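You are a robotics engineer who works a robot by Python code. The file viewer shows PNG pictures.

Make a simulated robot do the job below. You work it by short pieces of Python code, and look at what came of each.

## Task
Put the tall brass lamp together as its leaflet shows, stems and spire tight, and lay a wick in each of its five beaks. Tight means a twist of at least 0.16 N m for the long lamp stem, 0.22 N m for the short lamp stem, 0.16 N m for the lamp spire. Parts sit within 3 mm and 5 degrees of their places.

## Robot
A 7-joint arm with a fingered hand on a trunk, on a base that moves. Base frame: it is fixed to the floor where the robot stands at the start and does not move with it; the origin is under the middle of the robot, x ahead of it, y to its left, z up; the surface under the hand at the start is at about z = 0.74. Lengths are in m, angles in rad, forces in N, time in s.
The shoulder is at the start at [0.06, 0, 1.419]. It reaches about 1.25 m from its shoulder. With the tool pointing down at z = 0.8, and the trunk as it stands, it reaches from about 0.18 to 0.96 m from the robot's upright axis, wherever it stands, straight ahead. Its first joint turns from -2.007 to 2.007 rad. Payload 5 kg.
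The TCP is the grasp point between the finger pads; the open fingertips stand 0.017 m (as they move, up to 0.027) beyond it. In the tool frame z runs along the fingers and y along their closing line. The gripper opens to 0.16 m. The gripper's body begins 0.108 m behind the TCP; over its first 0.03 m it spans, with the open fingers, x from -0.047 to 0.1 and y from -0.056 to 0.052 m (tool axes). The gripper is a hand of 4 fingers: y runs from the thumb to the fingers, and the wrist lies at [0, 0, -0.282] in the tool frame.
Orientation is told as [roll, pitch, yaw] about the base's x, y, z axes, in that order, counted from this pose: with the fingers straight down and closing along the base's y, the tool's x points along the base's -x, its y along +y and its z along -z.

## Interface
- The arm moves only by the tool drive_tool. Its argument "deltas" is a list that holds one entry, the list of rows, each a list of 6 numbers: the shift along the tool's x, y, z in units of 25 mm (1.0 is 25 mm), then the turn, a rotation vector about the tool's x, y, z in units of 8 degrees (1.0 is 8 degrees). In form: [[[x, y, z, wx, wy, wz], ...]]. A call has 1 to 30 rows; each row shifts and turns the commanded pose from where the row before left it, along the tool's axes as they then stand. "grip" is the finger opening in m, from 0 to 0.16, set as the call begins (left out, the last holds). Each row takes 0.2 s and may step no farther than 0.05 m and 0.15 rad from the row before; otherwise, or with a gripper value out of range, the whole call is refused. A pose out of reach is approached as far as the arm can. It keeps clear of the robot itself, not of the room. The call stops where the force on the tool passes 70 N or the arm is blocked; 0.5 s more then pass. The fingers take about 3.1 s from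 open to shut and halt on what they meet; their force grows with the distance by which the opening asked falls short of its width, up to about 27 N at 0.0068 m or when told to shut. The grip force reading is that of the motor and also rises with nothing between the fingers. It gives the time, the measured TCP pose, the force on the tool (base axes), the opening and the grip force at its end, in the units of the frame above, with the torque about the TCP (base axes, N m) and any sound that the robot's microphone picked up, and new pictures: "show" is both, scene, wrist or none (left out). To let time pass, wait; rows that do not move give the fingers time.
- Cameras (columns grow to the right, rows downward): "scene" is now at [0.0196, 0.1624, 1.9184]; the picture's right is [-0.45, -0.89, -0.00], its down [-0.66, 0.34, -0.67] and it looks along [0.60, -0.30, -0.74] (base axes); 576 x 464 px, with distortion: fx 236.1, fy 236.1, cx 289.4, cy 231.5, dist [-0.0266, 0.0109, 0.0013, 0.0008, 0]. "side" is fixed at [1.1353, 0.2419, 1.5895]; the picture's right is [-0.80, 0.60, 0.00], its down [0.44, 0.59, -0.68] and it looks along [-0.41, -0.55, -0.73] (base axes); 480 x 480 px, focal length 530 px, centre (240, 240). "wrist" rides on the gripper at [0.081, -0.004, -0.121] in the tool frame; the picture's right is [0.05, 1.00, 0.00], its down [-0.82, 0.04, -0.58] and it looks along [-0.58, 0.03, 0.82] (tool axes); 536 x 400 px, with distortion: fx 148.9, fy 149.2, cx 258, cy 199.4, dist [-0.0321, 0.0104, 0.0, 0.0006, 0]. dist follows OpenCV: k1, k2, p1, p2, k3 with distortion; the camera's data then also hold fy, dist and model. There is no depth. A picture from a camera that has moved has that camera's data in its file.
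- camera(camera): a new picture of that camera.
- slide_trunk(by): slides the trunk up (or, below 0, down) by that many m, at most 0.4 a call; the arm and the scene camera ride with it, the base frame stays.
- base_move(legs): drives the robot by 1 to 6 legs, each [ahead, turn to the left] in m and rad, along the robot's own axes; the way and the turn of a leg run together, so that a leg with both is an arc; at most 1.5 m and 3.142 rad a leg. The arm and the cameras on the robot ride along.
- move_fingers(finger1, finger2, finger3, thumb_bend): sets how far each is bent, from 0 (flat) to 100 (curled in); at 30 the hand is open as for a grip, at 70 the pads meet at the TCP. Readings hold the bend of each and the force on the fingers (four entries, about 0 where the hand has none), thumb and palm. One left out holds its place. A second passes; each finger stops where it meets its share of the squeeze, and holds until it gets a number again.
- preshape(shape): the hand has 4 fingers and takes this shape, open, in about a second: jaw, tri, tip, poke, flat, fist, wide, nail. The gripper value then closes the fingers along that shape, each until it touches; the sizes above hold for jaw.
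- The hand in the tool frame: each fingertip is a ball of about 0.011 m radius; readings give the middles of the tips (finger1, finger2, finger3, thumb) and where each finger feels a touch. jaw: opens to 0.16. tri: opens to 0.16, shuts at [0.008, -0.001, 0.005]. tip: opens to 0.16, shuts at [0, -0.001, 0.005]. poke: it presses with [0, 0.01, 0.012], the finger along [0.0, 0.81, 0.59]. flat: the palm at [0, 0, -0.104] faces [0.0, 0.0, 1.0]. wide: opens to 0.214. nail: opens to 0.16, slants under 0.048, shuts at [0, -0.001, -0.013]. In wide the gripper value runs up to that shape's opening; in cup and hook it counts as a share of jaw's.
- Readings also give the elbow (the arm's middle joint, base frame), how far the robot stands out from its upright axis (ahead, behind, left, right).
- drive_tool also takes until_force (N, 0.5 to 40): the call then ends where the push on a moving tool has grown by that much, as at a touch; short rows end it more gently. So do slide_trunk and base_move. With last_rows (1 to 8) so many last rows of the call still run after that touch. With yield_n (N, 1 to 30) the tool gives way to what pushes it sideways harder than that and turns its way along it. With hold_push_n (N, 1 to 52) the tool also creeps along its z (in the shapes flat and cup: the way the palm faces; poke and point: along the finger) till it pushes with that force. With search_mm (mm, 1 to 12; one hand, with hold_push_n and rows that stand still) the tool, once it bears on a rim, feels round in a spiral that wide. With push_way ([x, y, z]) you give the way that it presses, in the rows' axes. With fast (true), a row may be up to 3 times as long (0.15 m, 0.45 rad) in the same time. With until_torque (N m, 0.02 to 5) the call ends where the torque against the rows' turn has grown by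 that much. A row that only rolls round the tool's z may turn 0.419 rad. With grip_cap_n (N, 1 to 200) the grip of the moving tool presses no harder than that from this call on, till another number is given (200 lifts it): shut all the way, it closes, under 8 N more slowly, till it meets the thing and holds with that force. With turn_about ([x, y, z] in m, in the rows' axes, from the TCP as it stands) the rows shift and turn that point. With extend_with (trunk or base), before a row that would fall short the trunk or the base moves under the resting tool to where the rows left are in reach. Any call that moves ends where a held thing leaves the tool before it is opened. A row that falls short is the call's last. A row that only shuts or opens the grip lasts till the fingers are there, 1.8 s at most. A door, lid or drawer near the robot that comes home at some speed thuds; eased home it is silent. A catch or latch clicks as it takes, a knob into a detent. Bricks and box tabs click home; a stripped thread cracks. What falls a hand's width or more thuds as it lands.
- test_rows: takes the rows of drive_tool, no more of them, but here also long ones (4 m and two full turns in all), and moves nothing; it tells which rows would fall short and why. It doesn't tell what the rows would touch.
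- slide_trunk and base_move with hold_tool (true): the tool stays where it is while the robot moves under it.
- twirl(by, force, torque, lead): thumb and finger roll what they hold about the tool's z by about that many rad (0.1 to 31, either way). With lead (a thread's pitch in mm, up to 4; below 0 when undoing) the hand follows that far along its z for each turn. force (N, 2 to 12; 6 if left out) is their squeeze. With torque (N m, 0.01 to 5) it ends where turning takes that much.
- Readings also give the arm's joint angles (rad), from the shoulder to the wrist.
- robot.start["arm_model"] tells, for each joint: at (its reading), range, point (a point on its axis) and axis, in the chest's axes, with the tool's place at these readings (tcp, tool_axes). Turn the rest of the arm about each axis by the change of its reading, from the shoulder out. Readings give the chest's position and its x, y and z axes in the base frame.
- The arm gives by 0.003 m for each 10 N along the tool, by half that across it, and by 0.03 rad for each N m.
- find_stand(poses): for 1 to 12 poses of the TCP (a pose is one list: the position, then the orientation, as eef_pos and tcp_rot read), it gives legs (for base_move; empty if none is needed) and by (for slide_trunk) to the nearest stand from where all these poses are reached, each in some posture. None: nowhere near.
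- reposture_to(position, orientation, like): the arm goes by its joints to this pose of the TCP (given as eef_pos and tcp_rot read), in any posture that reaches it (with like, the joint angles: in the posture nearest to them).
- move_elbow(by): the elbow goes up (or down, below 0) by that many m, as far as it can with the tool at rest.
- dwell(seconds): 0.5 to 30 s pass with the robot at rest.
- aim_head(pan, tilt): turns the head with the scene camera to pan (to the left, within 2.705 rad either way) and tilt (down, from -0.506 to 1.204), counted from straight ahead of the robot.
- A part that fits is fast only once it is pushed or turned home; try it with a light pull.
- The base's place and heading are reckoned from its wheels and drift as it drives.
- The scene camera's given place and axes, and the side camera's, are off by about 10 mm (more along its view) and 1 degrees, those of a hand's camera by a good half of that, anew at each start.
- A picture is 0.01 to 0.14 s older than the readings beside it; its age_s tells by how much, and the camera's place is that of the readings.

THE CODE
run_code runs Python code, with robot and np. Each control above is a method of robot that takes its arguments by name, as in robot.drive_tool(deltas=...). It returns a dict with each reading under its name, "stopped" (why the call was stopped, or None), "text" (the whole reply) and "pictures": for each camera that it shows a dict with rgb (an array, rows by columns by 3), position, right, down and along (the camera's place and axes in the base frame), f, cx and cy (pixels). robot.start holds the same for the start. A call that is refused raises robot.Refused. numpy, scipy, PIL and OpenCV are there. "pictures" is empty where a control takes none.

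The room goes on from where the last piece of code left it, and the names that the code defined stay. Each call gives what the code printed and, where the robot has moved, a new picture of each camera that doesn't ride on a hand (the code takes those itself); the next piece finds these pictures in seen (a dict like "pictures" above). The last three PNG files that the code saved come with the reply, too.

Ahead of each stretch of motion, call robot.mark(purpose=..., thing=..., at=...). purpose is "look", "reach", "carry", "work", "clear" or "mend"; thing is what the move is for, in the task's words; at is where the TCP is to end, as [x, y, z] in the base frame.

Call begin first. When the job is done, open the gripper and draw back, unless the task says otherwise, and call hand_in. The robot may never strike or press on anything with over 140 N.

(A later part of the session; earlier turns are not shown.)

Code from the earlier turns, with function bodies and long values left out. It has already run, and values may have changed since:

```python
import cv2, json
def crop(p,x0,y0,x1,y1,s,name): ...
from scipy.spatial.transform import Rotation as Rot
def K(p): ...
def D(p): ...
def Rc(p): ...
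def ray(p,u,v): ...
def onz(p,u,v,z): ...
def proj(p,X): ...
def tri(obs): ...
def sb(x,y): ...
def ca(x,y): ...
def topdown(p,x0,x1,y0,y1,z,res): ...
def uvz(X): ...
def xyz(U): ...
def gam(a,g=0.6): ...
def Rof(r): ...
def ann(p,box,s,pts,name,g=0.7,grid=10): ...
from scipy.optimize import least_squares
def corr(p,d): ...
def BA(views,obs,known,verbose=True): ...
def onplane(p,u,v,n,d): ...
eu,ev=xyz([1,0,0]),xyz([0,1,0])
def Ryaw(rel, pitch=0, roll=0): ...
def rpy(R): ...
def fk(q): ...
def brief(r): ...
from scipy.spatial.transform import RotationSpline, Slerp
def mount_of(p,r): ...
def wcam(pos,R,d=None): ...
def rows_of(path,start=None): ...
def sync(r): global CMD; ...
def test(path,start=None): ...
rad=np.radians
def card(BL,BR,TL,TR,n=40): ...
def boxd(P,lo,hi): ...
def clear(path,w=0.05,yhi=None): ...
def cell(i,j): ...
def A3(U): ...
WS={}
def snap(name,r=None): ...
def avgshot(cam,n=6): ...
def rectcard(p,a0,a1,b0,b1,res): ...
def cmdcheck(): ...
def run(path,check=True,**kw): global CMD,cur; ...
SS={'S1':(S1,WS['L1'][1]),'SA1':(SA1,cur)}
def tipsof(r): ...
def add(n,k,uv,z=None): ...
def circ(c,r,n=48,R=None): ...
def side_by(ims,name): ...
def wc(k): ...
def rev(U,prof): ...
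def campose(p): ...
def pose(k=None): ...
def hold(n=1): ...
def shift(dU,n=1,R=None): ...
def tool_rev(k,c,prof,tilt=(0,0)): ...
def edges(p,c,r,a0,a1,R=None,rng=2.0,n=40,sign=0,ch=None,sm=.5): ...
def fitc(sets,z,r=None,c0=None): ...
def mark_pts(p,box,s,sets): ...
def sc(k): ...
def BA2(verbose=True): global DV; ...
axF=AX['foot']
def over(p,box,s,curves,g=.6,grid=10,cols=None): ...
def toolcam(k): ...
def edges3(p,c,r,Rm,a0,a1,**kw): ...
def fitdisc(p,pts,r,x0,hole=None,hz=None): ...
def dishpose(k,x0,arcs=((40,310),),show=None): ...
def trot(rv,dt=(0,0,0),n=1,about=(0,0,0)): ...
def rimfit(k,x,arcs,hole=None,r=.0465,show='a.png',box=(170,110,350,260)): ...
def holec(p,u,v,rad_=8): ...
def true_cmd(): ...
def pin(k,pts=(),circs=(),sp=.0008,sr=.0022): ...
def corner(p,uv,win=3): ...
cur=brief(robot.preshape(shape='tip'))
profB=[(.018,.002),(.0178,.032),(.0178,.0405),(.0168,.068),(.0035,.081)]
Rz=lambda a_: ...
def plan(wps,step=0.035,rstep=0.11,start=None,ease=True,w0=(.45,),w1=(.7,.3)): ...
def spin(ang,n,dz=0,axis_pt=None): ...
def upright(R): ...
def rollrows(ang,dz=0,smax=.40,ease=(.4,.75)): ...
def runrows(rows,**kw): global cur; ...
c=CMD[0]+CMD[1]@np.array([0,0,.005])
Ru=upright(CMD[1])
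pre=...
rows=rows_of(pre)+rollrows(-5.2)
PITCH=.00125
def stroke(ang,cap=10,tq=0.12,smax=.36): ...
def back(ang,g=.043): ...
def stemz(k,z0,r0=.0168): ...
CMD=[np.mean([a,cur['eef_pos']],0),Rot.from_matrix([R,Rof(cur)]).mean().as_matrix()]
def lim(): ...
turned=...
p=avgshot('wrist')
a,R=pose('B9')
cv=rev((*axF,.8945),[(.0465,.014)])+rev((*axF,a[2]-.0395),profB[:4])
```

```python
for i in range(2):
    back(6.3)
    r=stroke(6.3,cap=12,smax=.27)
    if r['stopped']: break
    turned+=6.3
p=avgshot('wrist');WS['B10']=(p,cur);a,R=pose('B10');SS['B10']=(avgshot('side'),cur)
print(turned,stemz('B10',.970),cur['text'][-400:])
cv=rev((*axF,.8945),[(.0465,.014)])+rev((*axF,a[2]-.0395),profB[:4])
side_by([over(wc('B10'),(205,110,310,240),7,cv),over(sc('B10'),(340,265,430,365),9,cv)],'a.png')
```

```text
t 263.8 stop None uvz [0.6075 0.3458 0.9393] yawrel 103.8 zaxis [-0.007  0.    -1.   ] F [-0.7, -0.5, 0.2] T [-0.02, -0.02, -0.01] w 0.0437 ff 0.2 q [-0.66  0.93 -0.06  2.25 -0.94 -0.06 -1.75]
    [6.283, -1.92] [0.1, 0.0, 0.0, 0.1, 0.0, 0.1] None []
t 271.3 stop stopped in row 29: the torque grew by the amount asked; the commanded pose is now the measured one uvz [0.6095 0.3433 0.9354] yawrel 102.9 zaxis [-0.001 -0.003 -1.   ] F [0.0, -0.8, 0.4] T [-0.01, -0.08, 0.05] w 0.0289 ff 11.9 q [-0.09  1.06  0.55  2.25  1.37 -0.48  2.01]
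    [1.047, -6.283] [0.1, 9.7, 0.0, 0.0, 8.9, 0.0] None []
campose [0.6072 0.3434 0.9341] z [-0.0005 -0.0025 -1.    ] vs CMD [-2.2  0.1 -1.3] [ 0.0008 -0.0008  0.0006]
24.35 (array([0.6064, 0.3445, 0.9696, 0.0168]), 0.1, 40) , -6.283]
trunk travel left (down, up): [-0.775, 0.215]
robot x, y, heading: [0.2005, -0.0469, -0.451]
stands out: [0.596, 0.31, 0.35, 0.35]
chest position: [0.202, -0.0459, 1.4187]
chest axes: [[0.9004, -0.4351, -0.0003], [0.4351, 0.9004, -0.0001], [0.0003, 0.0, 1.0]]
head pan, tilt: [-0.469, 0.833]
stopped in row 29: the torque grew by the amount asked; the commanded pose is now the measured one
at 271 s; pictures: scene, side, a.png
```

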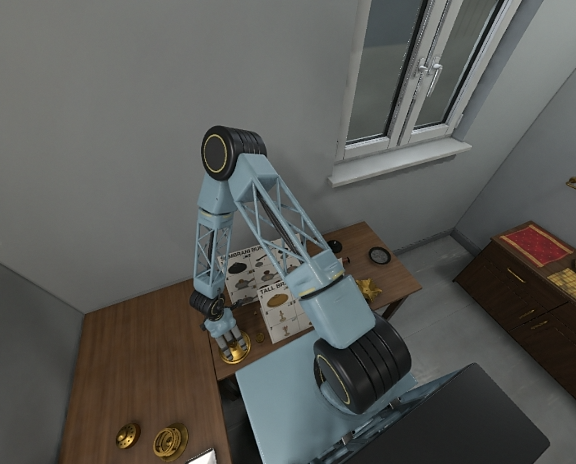

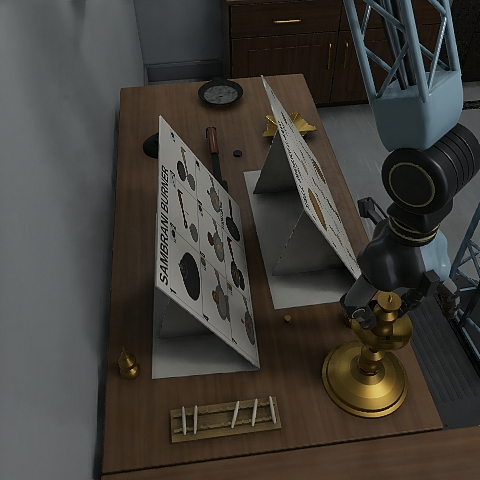

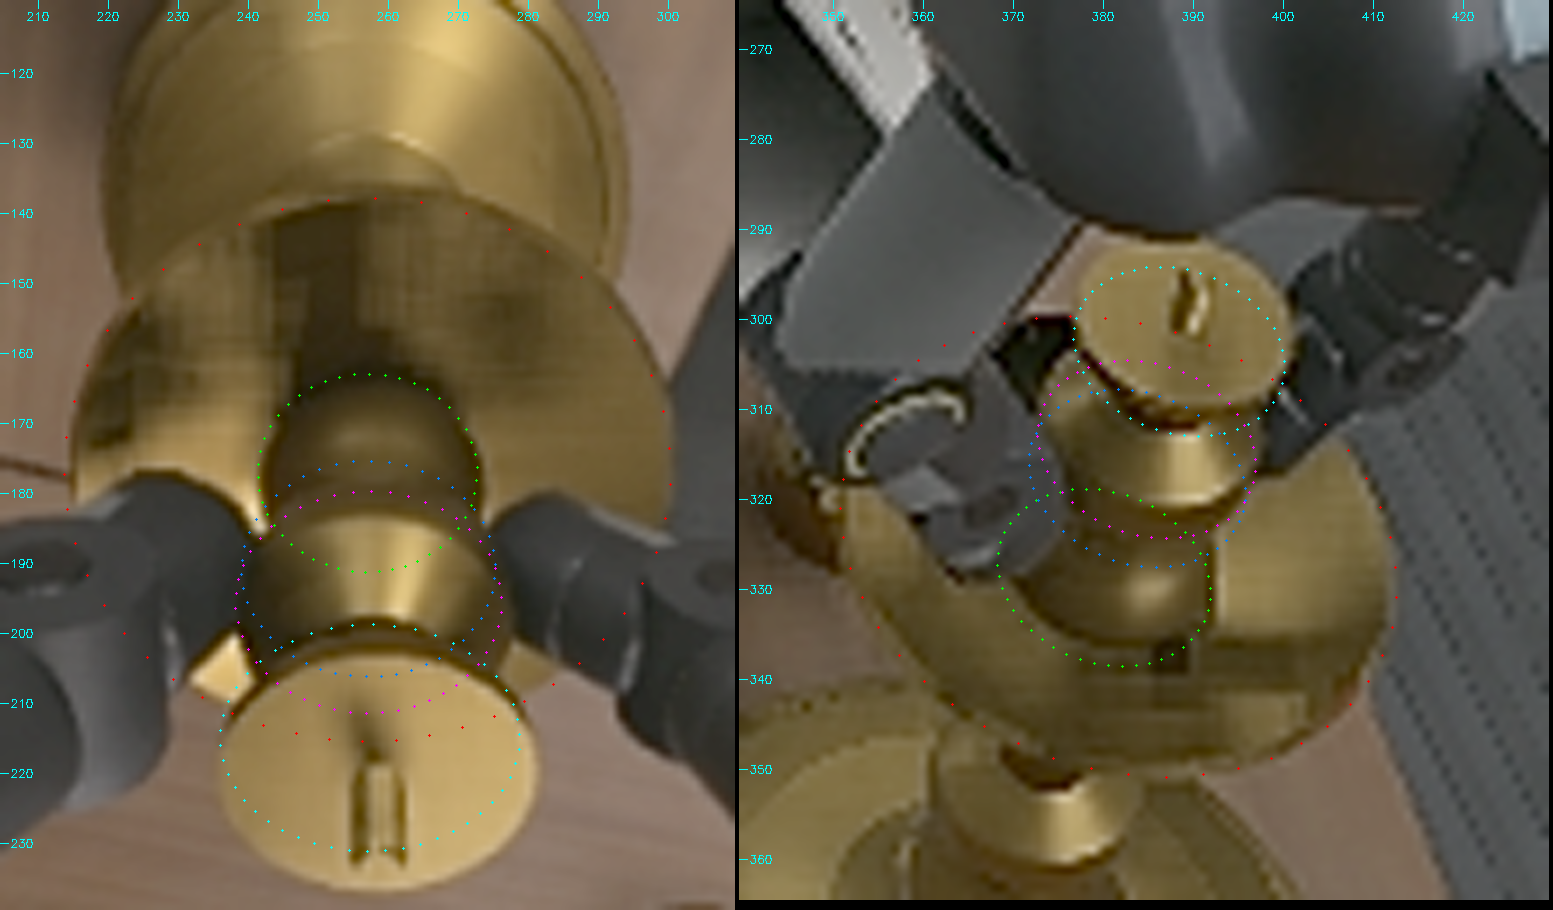

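```python
CMD=[np.mean([a,cur['eef_pos']],0),Rot.from_matrix([R,Rof(cur)]).mean().as_matrix()]
T=toolcam('B10')
def axis_in_tool(k,z0,r0):
    T=toolcam(k);e=edges3(T,np.array([-.001,0,z0]),r0,np.eye(3),70,290,rng=3)
    rays=np.array([ray(T,*q) for q in e]);o=T['position']
    f=lambda x:(np.linalg.norm(o+rays*((x[2]-o[2])/rays[:,2])[:,None]-x,axis=1)-r0)*1000
    return least_squares(f,[0,0,z0],loss='soft_l1',f_scale=.3,x_scale=.001).x
for k,z0 in [('B5',-.027),('B7',-.029),('B8',-.029),('B9',-.03),('B10',-.035)]: print(k,axis_in_tool(k,z0,.0168)*1000)
top=axis_in_tool('B10',-.035,.0168);ref=axis_in_tool('B7',-.029,.0168)
d=CMD[1]@np.array([top[0]-ref[0]*0+.0005,top[1],top[2]+.0285]);print(uvz(d))
rows=[[0]*6]*2+rows_of([(CMD[0]+d*f,CMD[1]) for f in (.5,1)])
rr=rollrows(-2.2)
r=runrows(rows+rr,grip=.043)
r=runrows([[0]*6]*4,grip=0.0,grip_cap_n=200);print(cur.get('touch'))
TQ=[]
for i in range(6):
    r=runrows([[0,0,0,0,0,float(.06/rad(8))]]*3+[[0]*6]);TQ.append(r['ft_torque'][2])
    if r['stopped'] or TQ[-1]>=.25: break
print(TQ,cur.get('touch'))
```

```text
B5 [  1.0284  -0.1305 -29.0705]
B7 [  0.8716   0.1858 -29.7147]
B8 [  1.4702   0.1853 -29.6017]
B9 [  0.951    0.1151 -30.9489]
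B10 [ -1.1407   0.668  -35.5479]
[-0.0008  0.0005  0.007 ]
t 275.1 stop None uvz [0.6067 0.3443 0.9433] yawrel -131.0 zaxis [-0.005  0.005 -1.   ] F [0.7, -0.6, -0.5] T [0.02, -0.01, 0.01] w 0.0426 ff 0.1 q [-0.43  0.93  0.18  2.26  1.27 -0.14  0.05]
    [3.316, -5.934] [0.0, 0.1, 0.1, 0.0, 0.1, 0.0] None []
t 277.0 stop None uvz [0.607  0.3443 0.9418] yawrel -131.0 zaxis [-0.005  0.003 -1.   ] F [-0.5, 0.2, 0.0] T [-0.05, -0.01, 0.02] w 0.0313 ff 26.5 q [-0.43  0.94  0.18  2.26  1.27 -0.15  0.06]
    [3.316, -5.934] [0.0, 23.4, 0.1, 0.1, 23.3, 0.1] [-0.1, -0.1, 0.11] []
[None, [0.0008, 0.0171, 0.006], None, [0.0009, -0.0177, 0.0038]]
t 278.0 stop None uvz [0.6068 0.3446 0.9418] yawrel -140.7 zaxis [-0.002 -0.    -1.   ] F [-3.2, -1.6, -0.4] T [-0.03, 0.01, 0.26] w 0.0313 ff 27.1 q [-0.4   0.94  0.22  2.26  1.32 -0.18  0.17]
    [3.142, -6.109] [0.0, 23.1, 0.0, 0.1, 23.1, 0.0] None []
[0.26] [None, [0.0012, 0.0173, 0.0061], None, [-0.0003, -0.0182, 0.0033]]
at 278 s; pictures: scene, side
```

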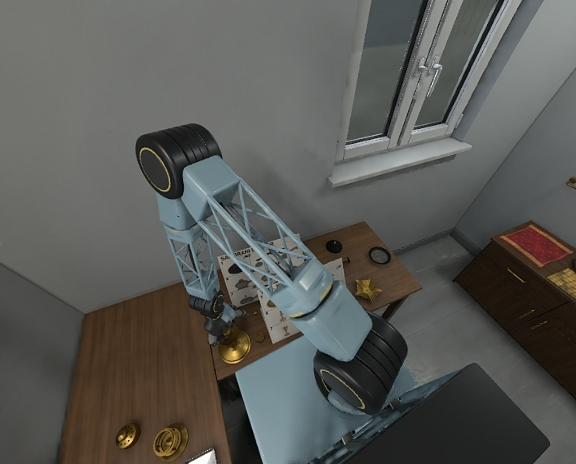

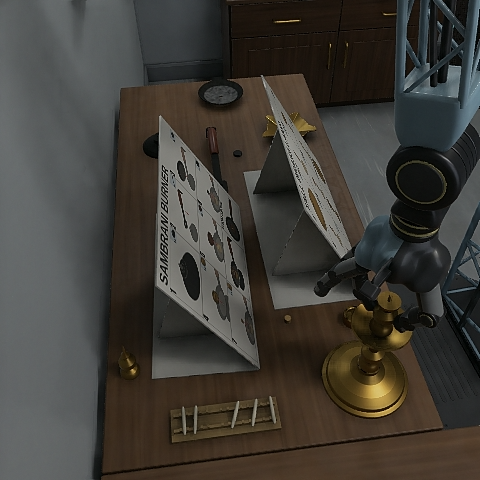

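```python
r=runrows([[0,0,0,0,0,float(.03/rad(8))]]*2+[[0]*6]);tq=[r['ft_torque'][2]]
for i in range(2):
    cur=robot.dwell(seconds=.5);tq.append(cur['ft_torque'][2])
print(tq,cur['ft_force'],cur.get('touch'))
p=avgshot('wrist');WS['B11']=(p,cur);a,R=pose('B11');SS['B11']=(avgshot('side'),cur)
print(stemz('B11',.970),axis_in_tool('B11',-.029,.0168)*1000)
cv=rev((*axF,.8945),[(.0465,.014)])+rev((*axF,.9005),profB[:4])
side_by([over(wc('B11'),(205,110,310,240),7,cv),over(sc('B11'),(315,275,430,425),6,cv+rev((*axF,.7454),[(.0745,0)]))],'a.png')
```

```text
t 278.7 stop None uvz [0.6068 0.3446 0.9418] yawrel -144.2 zaxis [-0.001 -0.005 -1.   ] F [-1.1, -0.2, 0.0] T [0.02, -0.05, 0.34] w 0.0313 ff 27.2 q [-0.39  0.94  0.23  2.26  1.33 -0.19  0.21]
    [2.967, -6.109] [0.1, 22.8, 0.1, 0.0, 23.4, 0.0] None []
[0.34, 0.33, 0.32] [-2.0, -1.1, -0.8] [None, [0.0008, 0.017, 0.0059], None, [-0.0003, -0.0179, 0.0039]]
campose [0.6067 0.3443 0.9413] z [-0.0024 -0.0022 -1.    ] vs CMD [-0.8  0.4 -0.5] [0.0008 0.0016 0.0095]
(array([0.6078, 0.3463, 0.9711, 0.0168]), 1.13, 32) [  0.581   -0.5421 -31.8766]
at 280 s; pictures: scene, side, a.png
```

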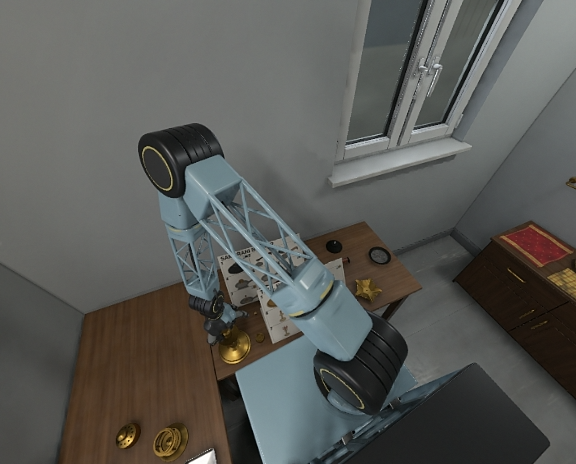

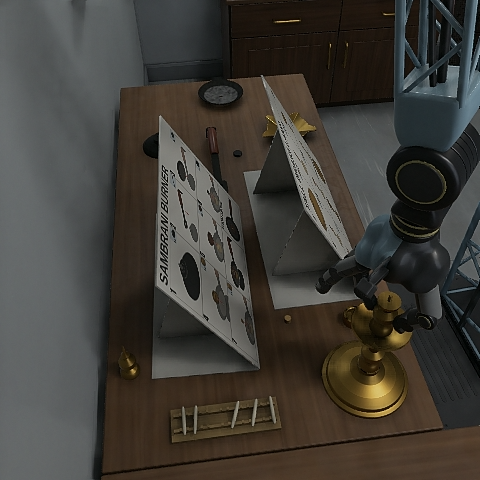

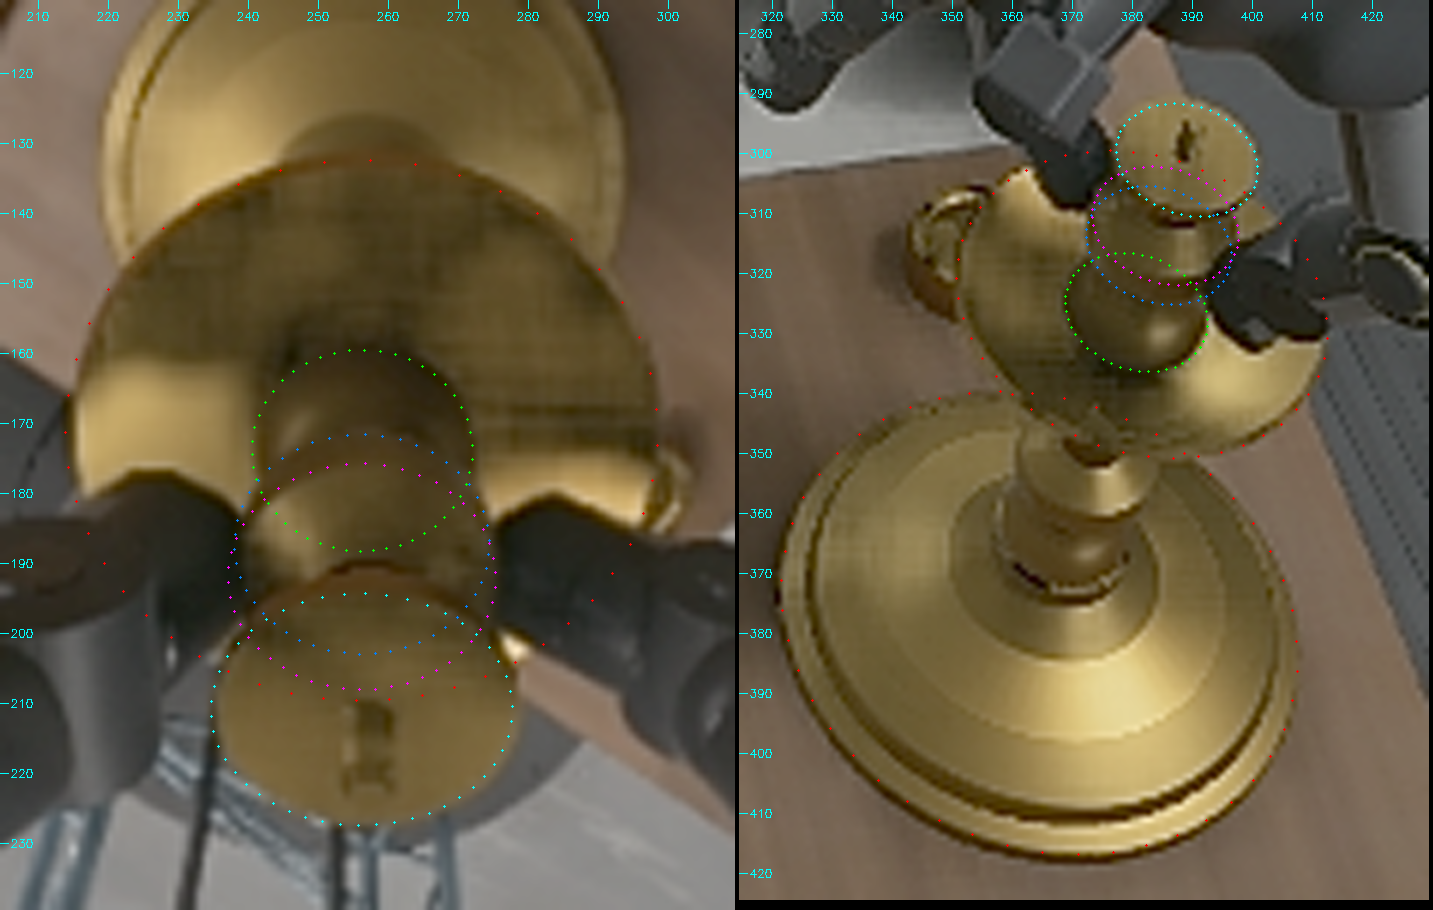

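```python
def topfit(k,ax,z0,r0):
    W=wc(k);a,R=campose(WS[k][0]);x=uvz(R[:,0]);ca_=np.degrees(np.arctan2(x[1],x[0]))
    e=edges(W,xyz((*ax,z0)),r0,ca_+100,ca_+260,rng=2,sign=0);return fitc([(W,e)],None,r0,(*ax,z0,r0))
print('B on table',topfit('B2',(1.0222,-.0405),.8085,.0168),topfit('B3',(1.0212,-.0415),.8085,.0168))
print('A on table',topfit('A2',(1.01,.3855),.843,.017),topfit('A3',(1.01,.3865),.843,.017))
for k,z0 in [('B10',.9695),('B11',.9695)]: 
    e=edges(sc(k),xyz((*axF,z0)),.0168,30,330,rng=1.5,sign=-1);print(k,fitc([(sc(k),e)],None,.0168,(*axF,z0,.0168)),fitc([(sc(k),e)],z0,None,(*axF,z0,.0168)))
W=wc('W1');hb=holec(W,243.2,77.2,5);print(hb,uvz(onz(W,*hb[0],.7445)))
for q in [(221.5,21.5),(273.8,36),(276.8,99),(238.3,120.7),(202.8,82.5)]: print(uvz(onz(W,*q,.7605)))
ann(W,(190,10,290,130),8,None,'a.png',g=.9)
ann(SS['B11'][0],(250,100,330,150),12,None,'b.png',g=.8)
```

```text
B on table (array([ 1.021 , -0.0404,  0.8107,  0.0168]), 0.11, 40) (array([ 1.0184, -0.0422,  0.8114,  0.0168]), 0.15, 40)
A on table (array([1.0097, 0.385 , 0.8446, 0.017 ]), 0.11, 40) (array([1.0098, 0.3861, 0.8445, 0.017 ]), 0.08, 40)
B10 (array([0.6096, 0.3491, 0.9757, 0.0168]), 0.37, 38) (array([0.6069, 0.3449, 0.9695, 0.017 ]), 0.38, 38)
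B11 (array([0.6103, 0.3499, 0.9772, 0.0168]), 0.51, 40) (array([0.607 , 0.3446, 0.9695, 0.017 ]), 0.51, 40)
(array([243.1422,  77.1741]), np.float64(1.9851362813953102)) [ 0.6016 -0.3878  0.7445]
[ 0.5596 -0.4506  0.7605]
[ 0.5267 -0.3696  0.7605]
[ 0.5956 -0.3118  0.7605]
[ 0.6723 -0.3583  0.7605]
[ 0.6506 -0.4476  0.7605]
at 280 s; pictures: a.png, b.png
```

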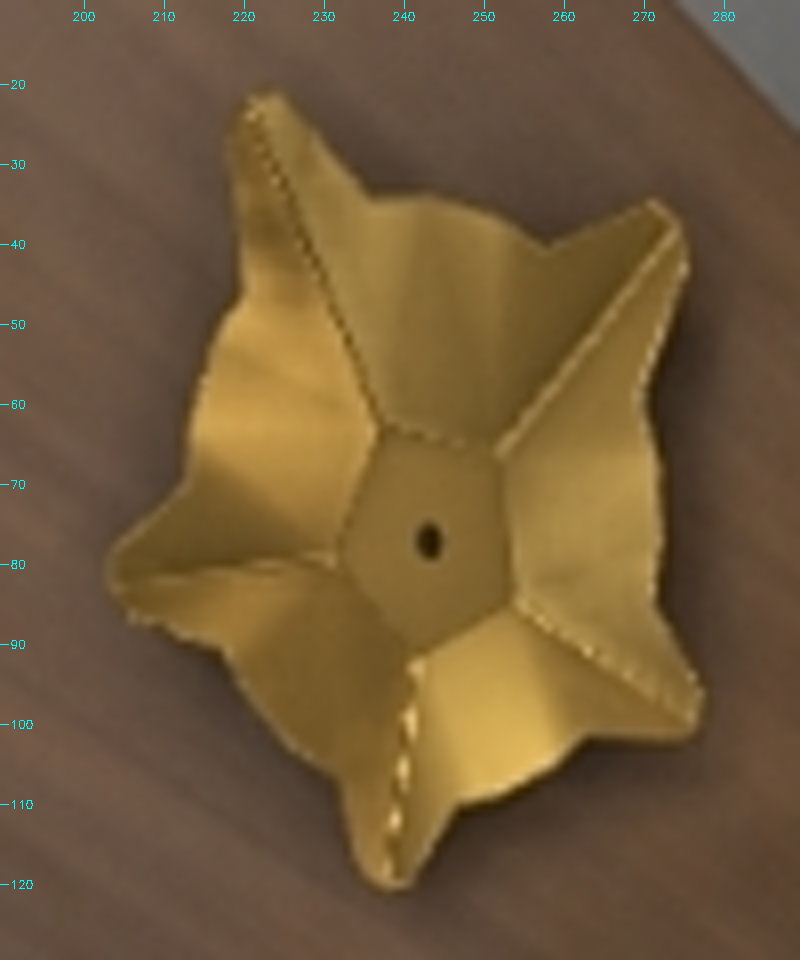

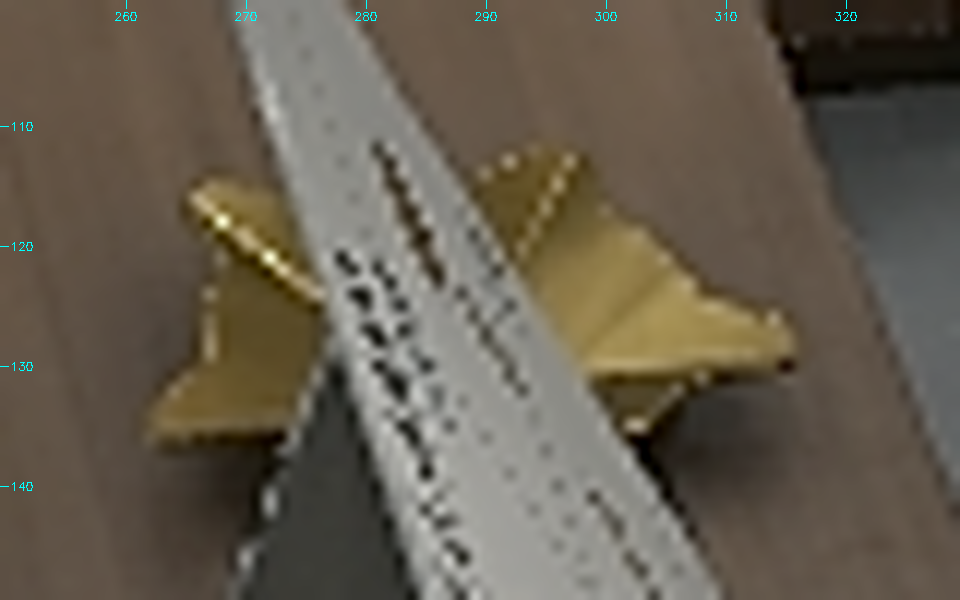

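```python
CMD=[np.mean([a,cur['eef_pos']],0),Rot.from_matrix([R,Rof(cur)]).mean().as_matrix()]
YB=rad(4.5)
path=plan([((.607,.344,1.01),Ryaw(rad(-135))),((.615,.28,1.055),Ryaw(rad(-115))),((.635,.0,1.055),Ryaw(rad(-60))),((.615,-.30,1.04),Ryaw(rad(-10))),((.602,-.385,.95),Ryaw(YB)),((.602,-.384,.83),Ryaw(YB))],step=.046,rstep=.13)
print(len(path));clear(path,.16);test(path)
robot.mark(purpose='clear',thing='short lamp stem',at=A3((.607,.344,1.01)))
cur=brief(robot.preshape(shape='jaw'))
robot.mark(purpose='reach',thing='five-beaked lamp bowl',at=A3((.602,-.384,.762)))
r=run(path,grip=.16)
p=avgshot('wrist');WS['O1']=(p,cur);a,R=pose('O1');SS['O1']=(avgshot('side'),cur)
ann(p,(185,85,335,225),7,None,'a.png',g=.8)
```

```text
26
leaflet mm [63 71 67 52 40 35 35 35 35 35 35 35 35 34 33 31 29 27 31 38 38 43 35 34 33 33] wall min 328
26 every row is in reach
fingertips at the last pose, as now bent (base frame): [[0.342, -0.529, 0.826], [0.337, -0.607, 0.824], [0.395, -0.556, 0.826], [0.315, -0.654, 0.827]]
t 280.6 stop None uvz [0.6074 0.3429 0.9427] yawrel -144.8 zaxis [ 0.    -0.002 -1.   ] F [-0.6, 0.7, 0.3] T [-0.02, -0.01, -0.01] w 0.1589 ff 0.0 q [-0.39  0.94  0.23  2.26  1.34 -0.19  0.22]
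t 287.3 stop None uvz [ 0.5947 -0.3846  0.829 ] yawrel 4.0 zaxis [-0.005  0.004 -1.   ] F [-0.3, -0.6, 0.5] T [-0.01, 0.02, 0.01] w 0.1594 ff 0.2 q [ 1.08  1.19  0.1   1.87 -0.81  0.13 -1.81]
  err mm [-7.3 -0.6 -1. ] rot [ 0.004  0.005 -0.009]
  TEXT ["joints allow a turn about the tool's z of: [6.283, -1.571]"]
campose [ 0.5948 -0.3855  0.8301] z [-0.0046  0.0029 -1.    ] vs CMD [ 0.1 -0.9  1.1] [-0.0007 -0.0007 -0.001 ]
at 287 s; pictures: scene, side, a.png
```

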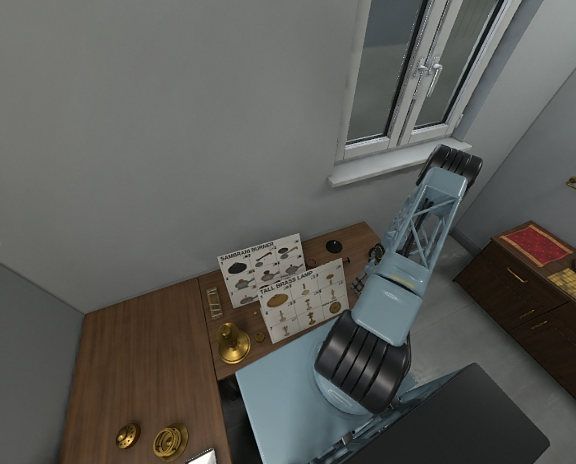

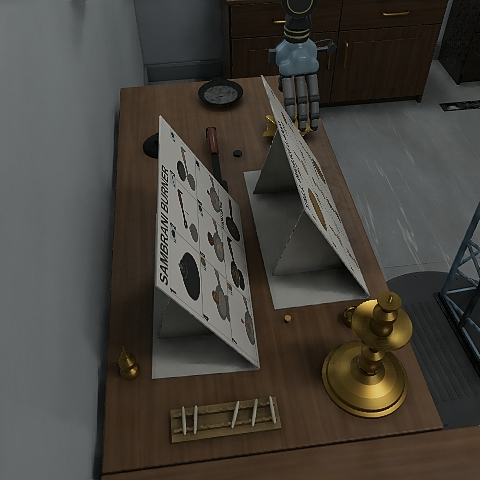

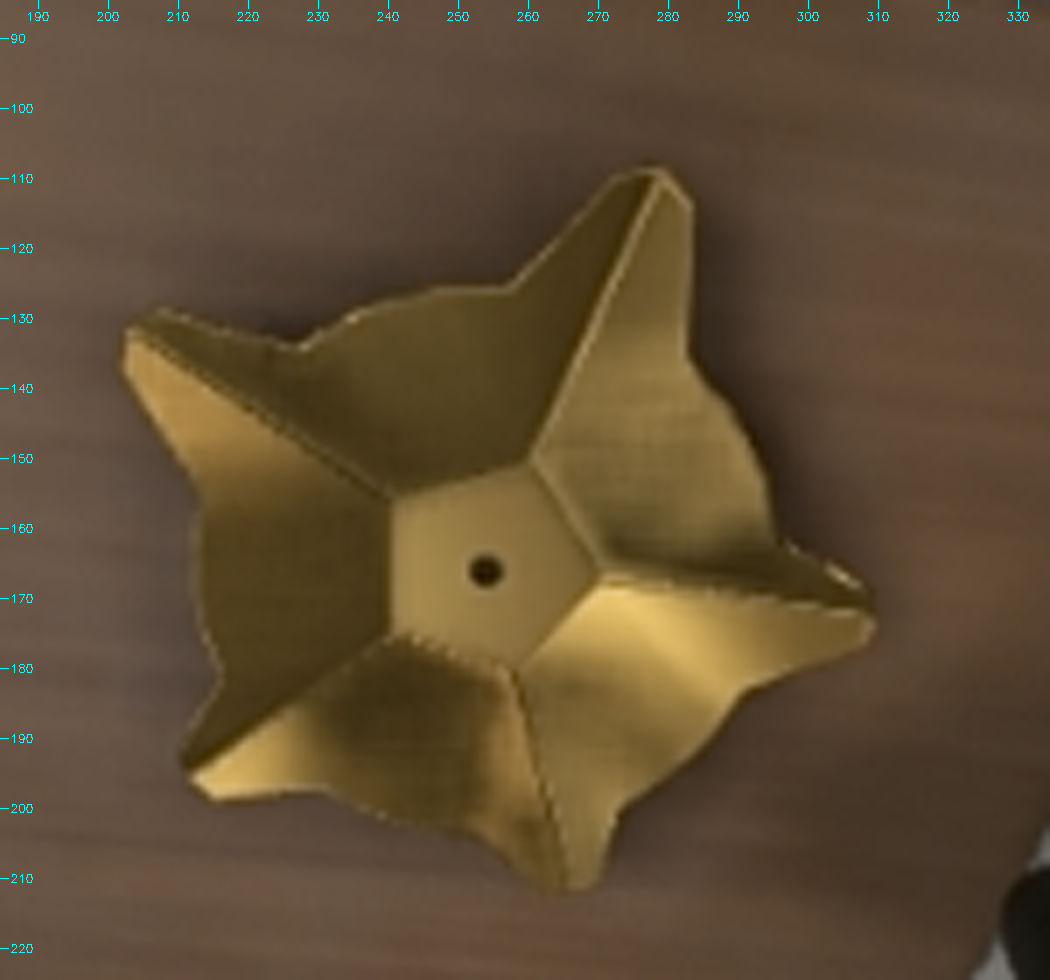

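```python
def cmd_query():
    f=np.array(cur['fingertips']);out=[]
    for row in ([0]*6,[60,0,0,0,0,0],[0,60,0,0,0,0],[0,0,-60,0,0,0]):
        t=robot.test_rows(deltas=[[row]])['text']
        i=t.index('base frame): [[')+13;out.append(np.array(json.loads(t[i:t.index(']]',i)+2])))
    R=np.array([(out[1]-out[0]).mean(0),(out[2]-out[0]).mean(0),-(out[3]-out[0]).mean(0)]).T/1.5
    U_,_,V_=np.linalg.svd(R);R=U_@V_
    return (out[0]-f@R.T).mean(0),R
try:
    q=cmd_query();print(uvz(q[0]),uvz(q[1][:,2]),uvz(q[1][:,0]),'| eef',uvz(Rof(cur)[:,2]),uvz(Rof(cur)[:,0]))
except Exception as e: print('query',e,robot.test_rows(deltas=[[[60,0,0,0,0,0]]])['text'])
def bowlpts(c,phi,g):
    rp,zp,rt,zt,rn,zn,an=g;P={}
    for i in range(5):
        a_=phi+i*2*np.pi/5;d=lambda x,r_,z_:np.array([c[0]+r_*np.cos(x),c[1]+r_*np.sin(x),c[2]+z_])
        P['p%d'%i]=d(a_,rp,zp);P['t%d'%i]=d(a_,rt,zt);P['a%d'%i]=d(a_-an,rn,zn);P['b%d'%i]=d(a_+an,rn,zn)
    P['h']=np.array([c[0],c[1],c[2]+zp]);return P
OBS_B={'O1':dict(h=[(254,166.1)],p=[(260.3,150),(270.8,167),(257.7,180.3),(240.3,175.7),(240.5,155.3)],t=[(279,109.2),(309.3,171.7),(265.7,212),(211.3,195.3),(203.8,131.7)],n=[(257.7,125.7),(283,135.7),(295.5,161.3),(291,183.3),(273,200),(253,203.3),(231,197.3),(216.3,182),(213.3,156),(227.7,134.3)]),
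'W1':dict(h=[(243.1,77.2)],p=[(237,62.7),(251.5,66.3),(254,84.7),(241.7,91),(231.7,79.5)],t=[(220.7,21.8),(274,36.5),(276.8,99.7),(238,120.5),(202.7,82.7)],n=[(235.3,34.3),(258,40.3),(270,58.5),(271.3,85.3),(263,101.5),(246.7,110.3),(232,106.7),(217,90.5),(212.8,70.3),(219.8,46.3)])}
def match(cam,P,ob):
    out=[]
    for kind,l in ob.items():
        ks=[k for k in P if k[0] in {'n':'ab'}.get(kind,kind)];uv=proj(cam,xyz(np.array([P[k] for k in ks])))
        for q in l: out.append((ks[np.linalg.norm(uv-q,axis=1).argmin()],q))
    return out
g0=[.0235,.004,.076,.02,.056,.022,rad(18)];P=bowlpts((.6016,-.3875,.7405),rad(94.5),g0)
M={k:match(wc(k),P,OBS_B[k]) for k in OBS_B}
def f(x):
    r=[[(x[4]-.004)/.0005]]
    for j,k in enumerate(M):
        P=bowlpts((x[0]+j*x[10],x[1]+j*x[11],.7405),x[2],x[3:10]);r.append((proj(wc(k),xyz(np.array([P[n] for n,q in M[k]])))-np.array([q for n,q in M[k]])).ravel()/.4)
    return np.concatenate(r+[x[10:]/.002])
s=least_squares(f,np.r_[.6016,-.3875,rad(94.5),g0,0,0],loss='soft_l1',x_scale=.001);xo=s.x;gB=xo[3:10]
print(xo,np.degrees(xo[[2,9]]),s.fun.std(),np.sqrt(np.diag(np.linalg.inv(s.jac.T@s.jac))))
print('slope',np.degrees(np.arctan2(gB[3]-gB[1],gB[2]-gB[0])))
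```

```text
[ 0.5948 -0.3842  0.8298] [-0.001   0.0018 -1.    ] [-0.9977 -0.068   0.0009] | eef [-0.0053  0.0036 -1.    ] [-0.9975 -0.0699  0.005 ]
[ 0.6028 -0.3884  1.6328  0.0241  0.0039  0.077   0.0169  0.0557  0.0205  0.2884 -0.0012  0.0008] [93.5512 16.5257] 1.049166908901529 [0.0003 0.0002 0.0024 0.0003 0.0005 0.0004 0.0011 0.0003 0.001  0.0037 0.0004 0.0003]
slope 13.716158474139396
at 287 s; pictures: scene, side
```

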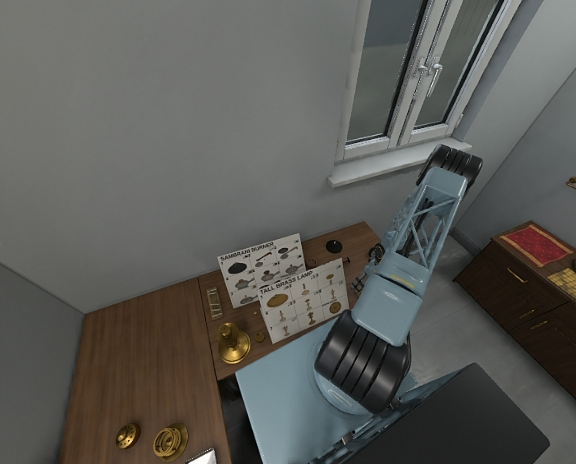

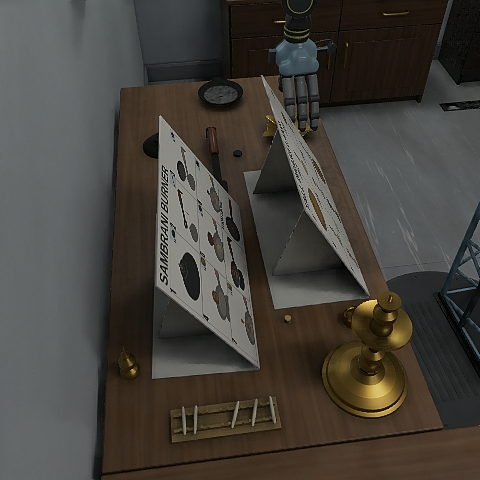

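```python
def resync():
    global CMD
    q=cmd_query();CMD=[q[0],q[1]]
resync()
Ro=Ryaw(xo[2]-np.pi/2,roll=rad(.5))
off=CMD[0]-a
tgt=xyz((xo[0],xo[1],.7605))+Ro@np.array([0,.005,0]);tgt[2]=.7605;tgt+=off*[1,1,0]
U=uvz(tgt);print(U)
r=run(plan([(U+[-.001,0,.035],Ro),(U,Ro)],step=.016),grip_cap_n=14)
p=avgshot('wrist');WS['O2']=(p,cur);a,R=pose('O2')
P=bowlpts((xo[0],xo[1],.7405),xo[2],gB)
side_by([over(wc('O2'),(145,95,385,265),4.5,[xyz(np.array(list(P.values()))),tipsof(cur)],g=.8)],'a.png')
```

```text
[ 0.6025 -0.3821  0.7605]
t 288.9 stop None uvz [ 0.6022 -0.3812  0.7614] yawrel 3.4 zaxis [-0.001  0.012 -1.   ] F [0.2, -0.4, -0.4] T [-0.01, 0.0, -0.02] w 0.1594 ff 0.0 q [ 1.06  1.33  0.08  1.76 -0.82  0.1  -1.79]
  err mm [-0.3  1.   0.9] rot [ 0.003  0.001 -0.002]
  TEXT ["joints allow a turn about the tool's z of: [6.283, -1.571]"]
campose [ 0.6026 -0.3834  0.762 ] z [-0.0014  0.0131 -0.9999] vs CMD [ 0.1 -1.3  1.5] [ 0.0044  0.0015 -0.0028]
at 289 s; pictures: scene, side, a.png
```

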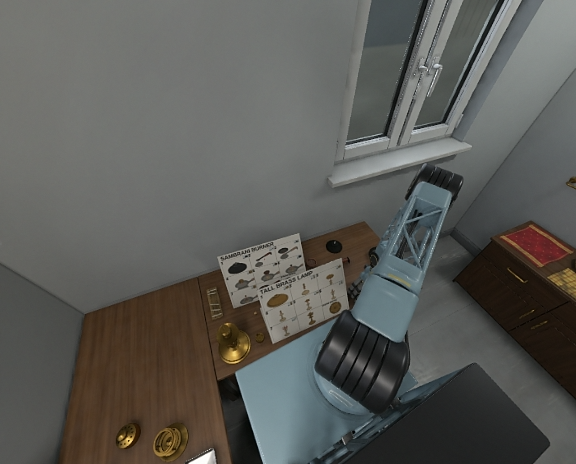

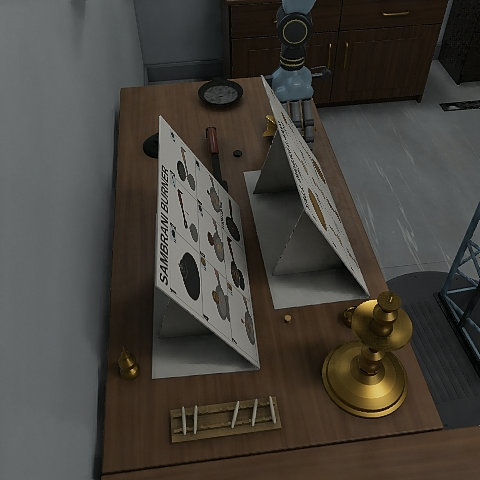

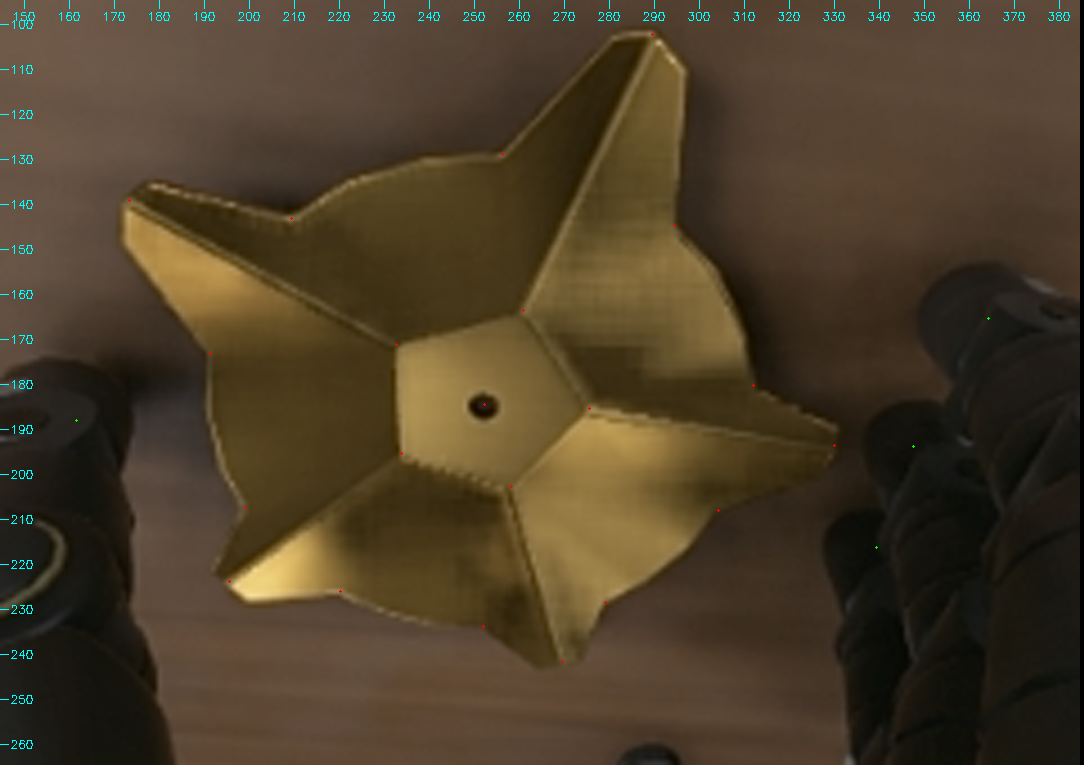

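```python
r=run(shift((0,0,-.0015)))
cur=brief(robot.move_fingers(finger1=53,finger3=53,thumb_bend=46));print(cur['bend'],cur['finger forces'])
cur=brief(robot.dwell(seconds=1.5));print(cur['fingertips'],cur['bend'],cur['finger forces'],cur.get('touch'))
p=avgshot('wrist');WS['O3']=(p,cur);a,R=pose('O3')
side_by([over(wc('O3'),(145,95,385,265),4.5,[xyz(np.array(list(P.values()))),tipsof(cur)],g=.8)],'a.png')
```

```text
t 289.3 stop None uvz [ 0.602  -0.3829  0.7595] yawrel 3.4 zaxis [-0.001  0.01  -1.   ] F [0.6, 0.0, -0.3] T [-0.01, 0.03, -0.01] w 0.1594 ff 0.0 q [ 1.06  1.33  0.08  1.75 -0.82  0.1  -1.79]
  err mm [-0.5 -0.8  0.5] rot [ 0.001  0.001 -0.002]
  TEXT ["joints allow a turn about the tool's z of: [6.283, -1.571]"]
t 290.6 stop None uvz [ 0.6017 -0.382   0.7603] yawrel 3.5 zaxis [-0.001  0.016 -1.   ] F [0.6, 0.9, 3.6] T [0.21, -0.15, 0.04] w 0.167 ff 2.1 q [ 1.06  1.33  0.09  1.75 -0.82  0.11 -1.79]
[39.0, 30.0, 40.0, 26.0] [0.9, 0.1, 2.6, 0.0, 0.0, 0.0]
t 292.1 stop None uvz [ 0.6015 -0.3819  0.7606] yawrel 3.6 zaxis [ 0.002  0.018 -1.   ] F [-0.1, 1.4, 4.8] T [0.26, -0.19, 0.04] w 0.1544 ff 2.4 q [ 1.07  1.33  0.1   1.75 -0.82  0.11 -1.8 ]
[[0.0298, 0.0695, 0.0122], [-0.0009, 0.0892, 0.0073], [-0.03, 0.0681, 0.012], [0.0, -0.0971, 0.0026]] [40.0, 30.0, 40.0, 31.0] [0.8, 0.0, 3.1, 0.1, 0.0, 0.0] [[0.0319, 0.0747, 0.0224], None, [-0.0294, 0.0747, 0.0228], None]
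campose [ 0.6029 -0.3816  0.7616] z [ 0.0024  0.0201 -0.9998] vs CMD [0.4 0.5 2.6] [ 0.0114 -0.0024 -0.0011]
at 292 s; pictures: scene, side, a.png
```

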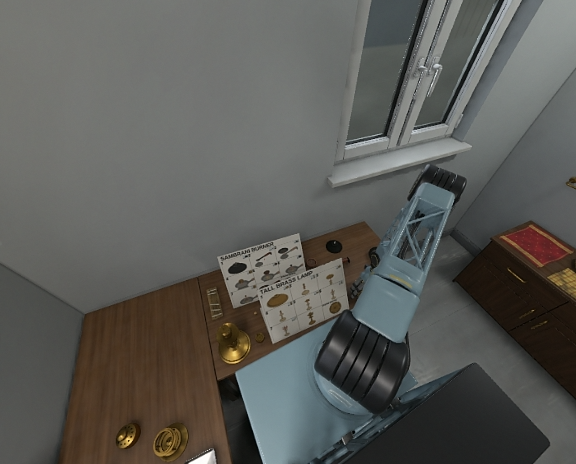

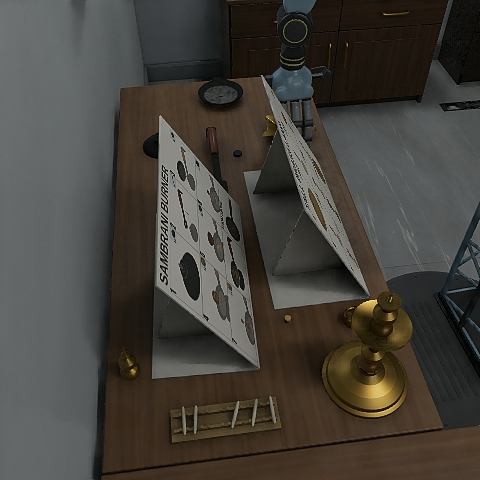

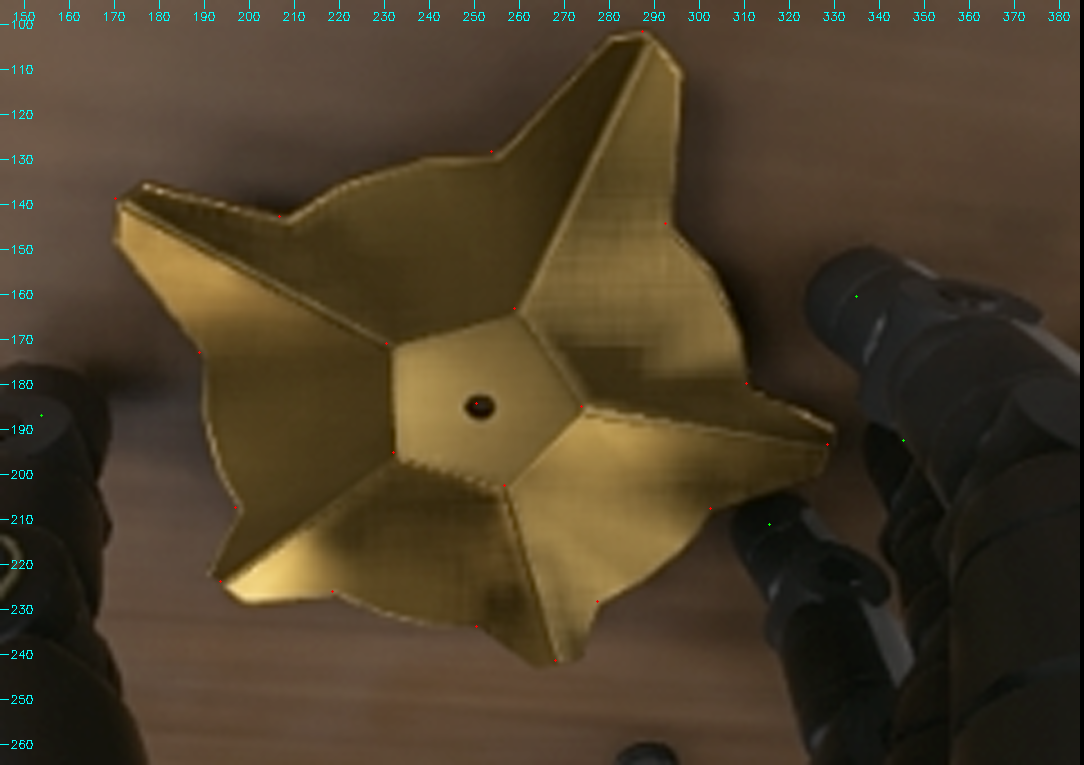

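```python
Ro2=Rot.from_rotvec(eu*.030).as_matrix()@CMD[1]
path=shift((0,-.0005,.0027),2,Ro2);path+=path[-1:]*10
r=run(path);print(cur['fingertips'],cur['bend'],cur['finger forces'],cur.get('touch'))
p=avgshot('wrist');WS['O3']=(p,cur);a,R=pose('O3')
side_by([over(wc('O3'),(145,95,385,265),4.5,[xyz(np.array(list(P.values()))),tipsof(cur)],g=.8)],'a.png')
```

```text
t 293.1 stop stopped in row 3: the held thing left the tool; the commanded pose is now the measured one uvz [ 0.6029 -0.3832  0.7606] yawrel 3.4 zaxis [-0.002  0.037 -0.999] F [1.0, -0.7, 0.0] T [0.01, 0.01, 0.02] w 0.1532 ff 0.0 q [ 1.1   1.33  0.13  1.74 -0.82  0.15 -1.82]
  err mm [ 0.4 -0.6 -1.1] rot [-0.002  0.002 -0.002]
  TEXT ["joints allow a turn about the tool's z of: [6.283, -1.571]", 'stopped in row 3: the held thing left the tool; the commanded pose is now the measured one']
[[0.0298, 0.0695, 0.0122], [-0.0009, 0.0892, 0.0073], [-0.0299, 0.0632, 0.0126], [0.0002, -0.0962, 0.002]] [40.0, 30.0, 43.0, 32.0] [0.0, 0.1, 0.0, 0.0, 0.0, 0.1] None
campose [ 0.6021 -0.3829  0.7607] z [-0.002   0.0372 -0.9993] vs CMD [-0.8  0.3  0.1] [ 0.0002 -0.0002 -0.0017]
at 293 s; pictures: scene, side, a.png
```

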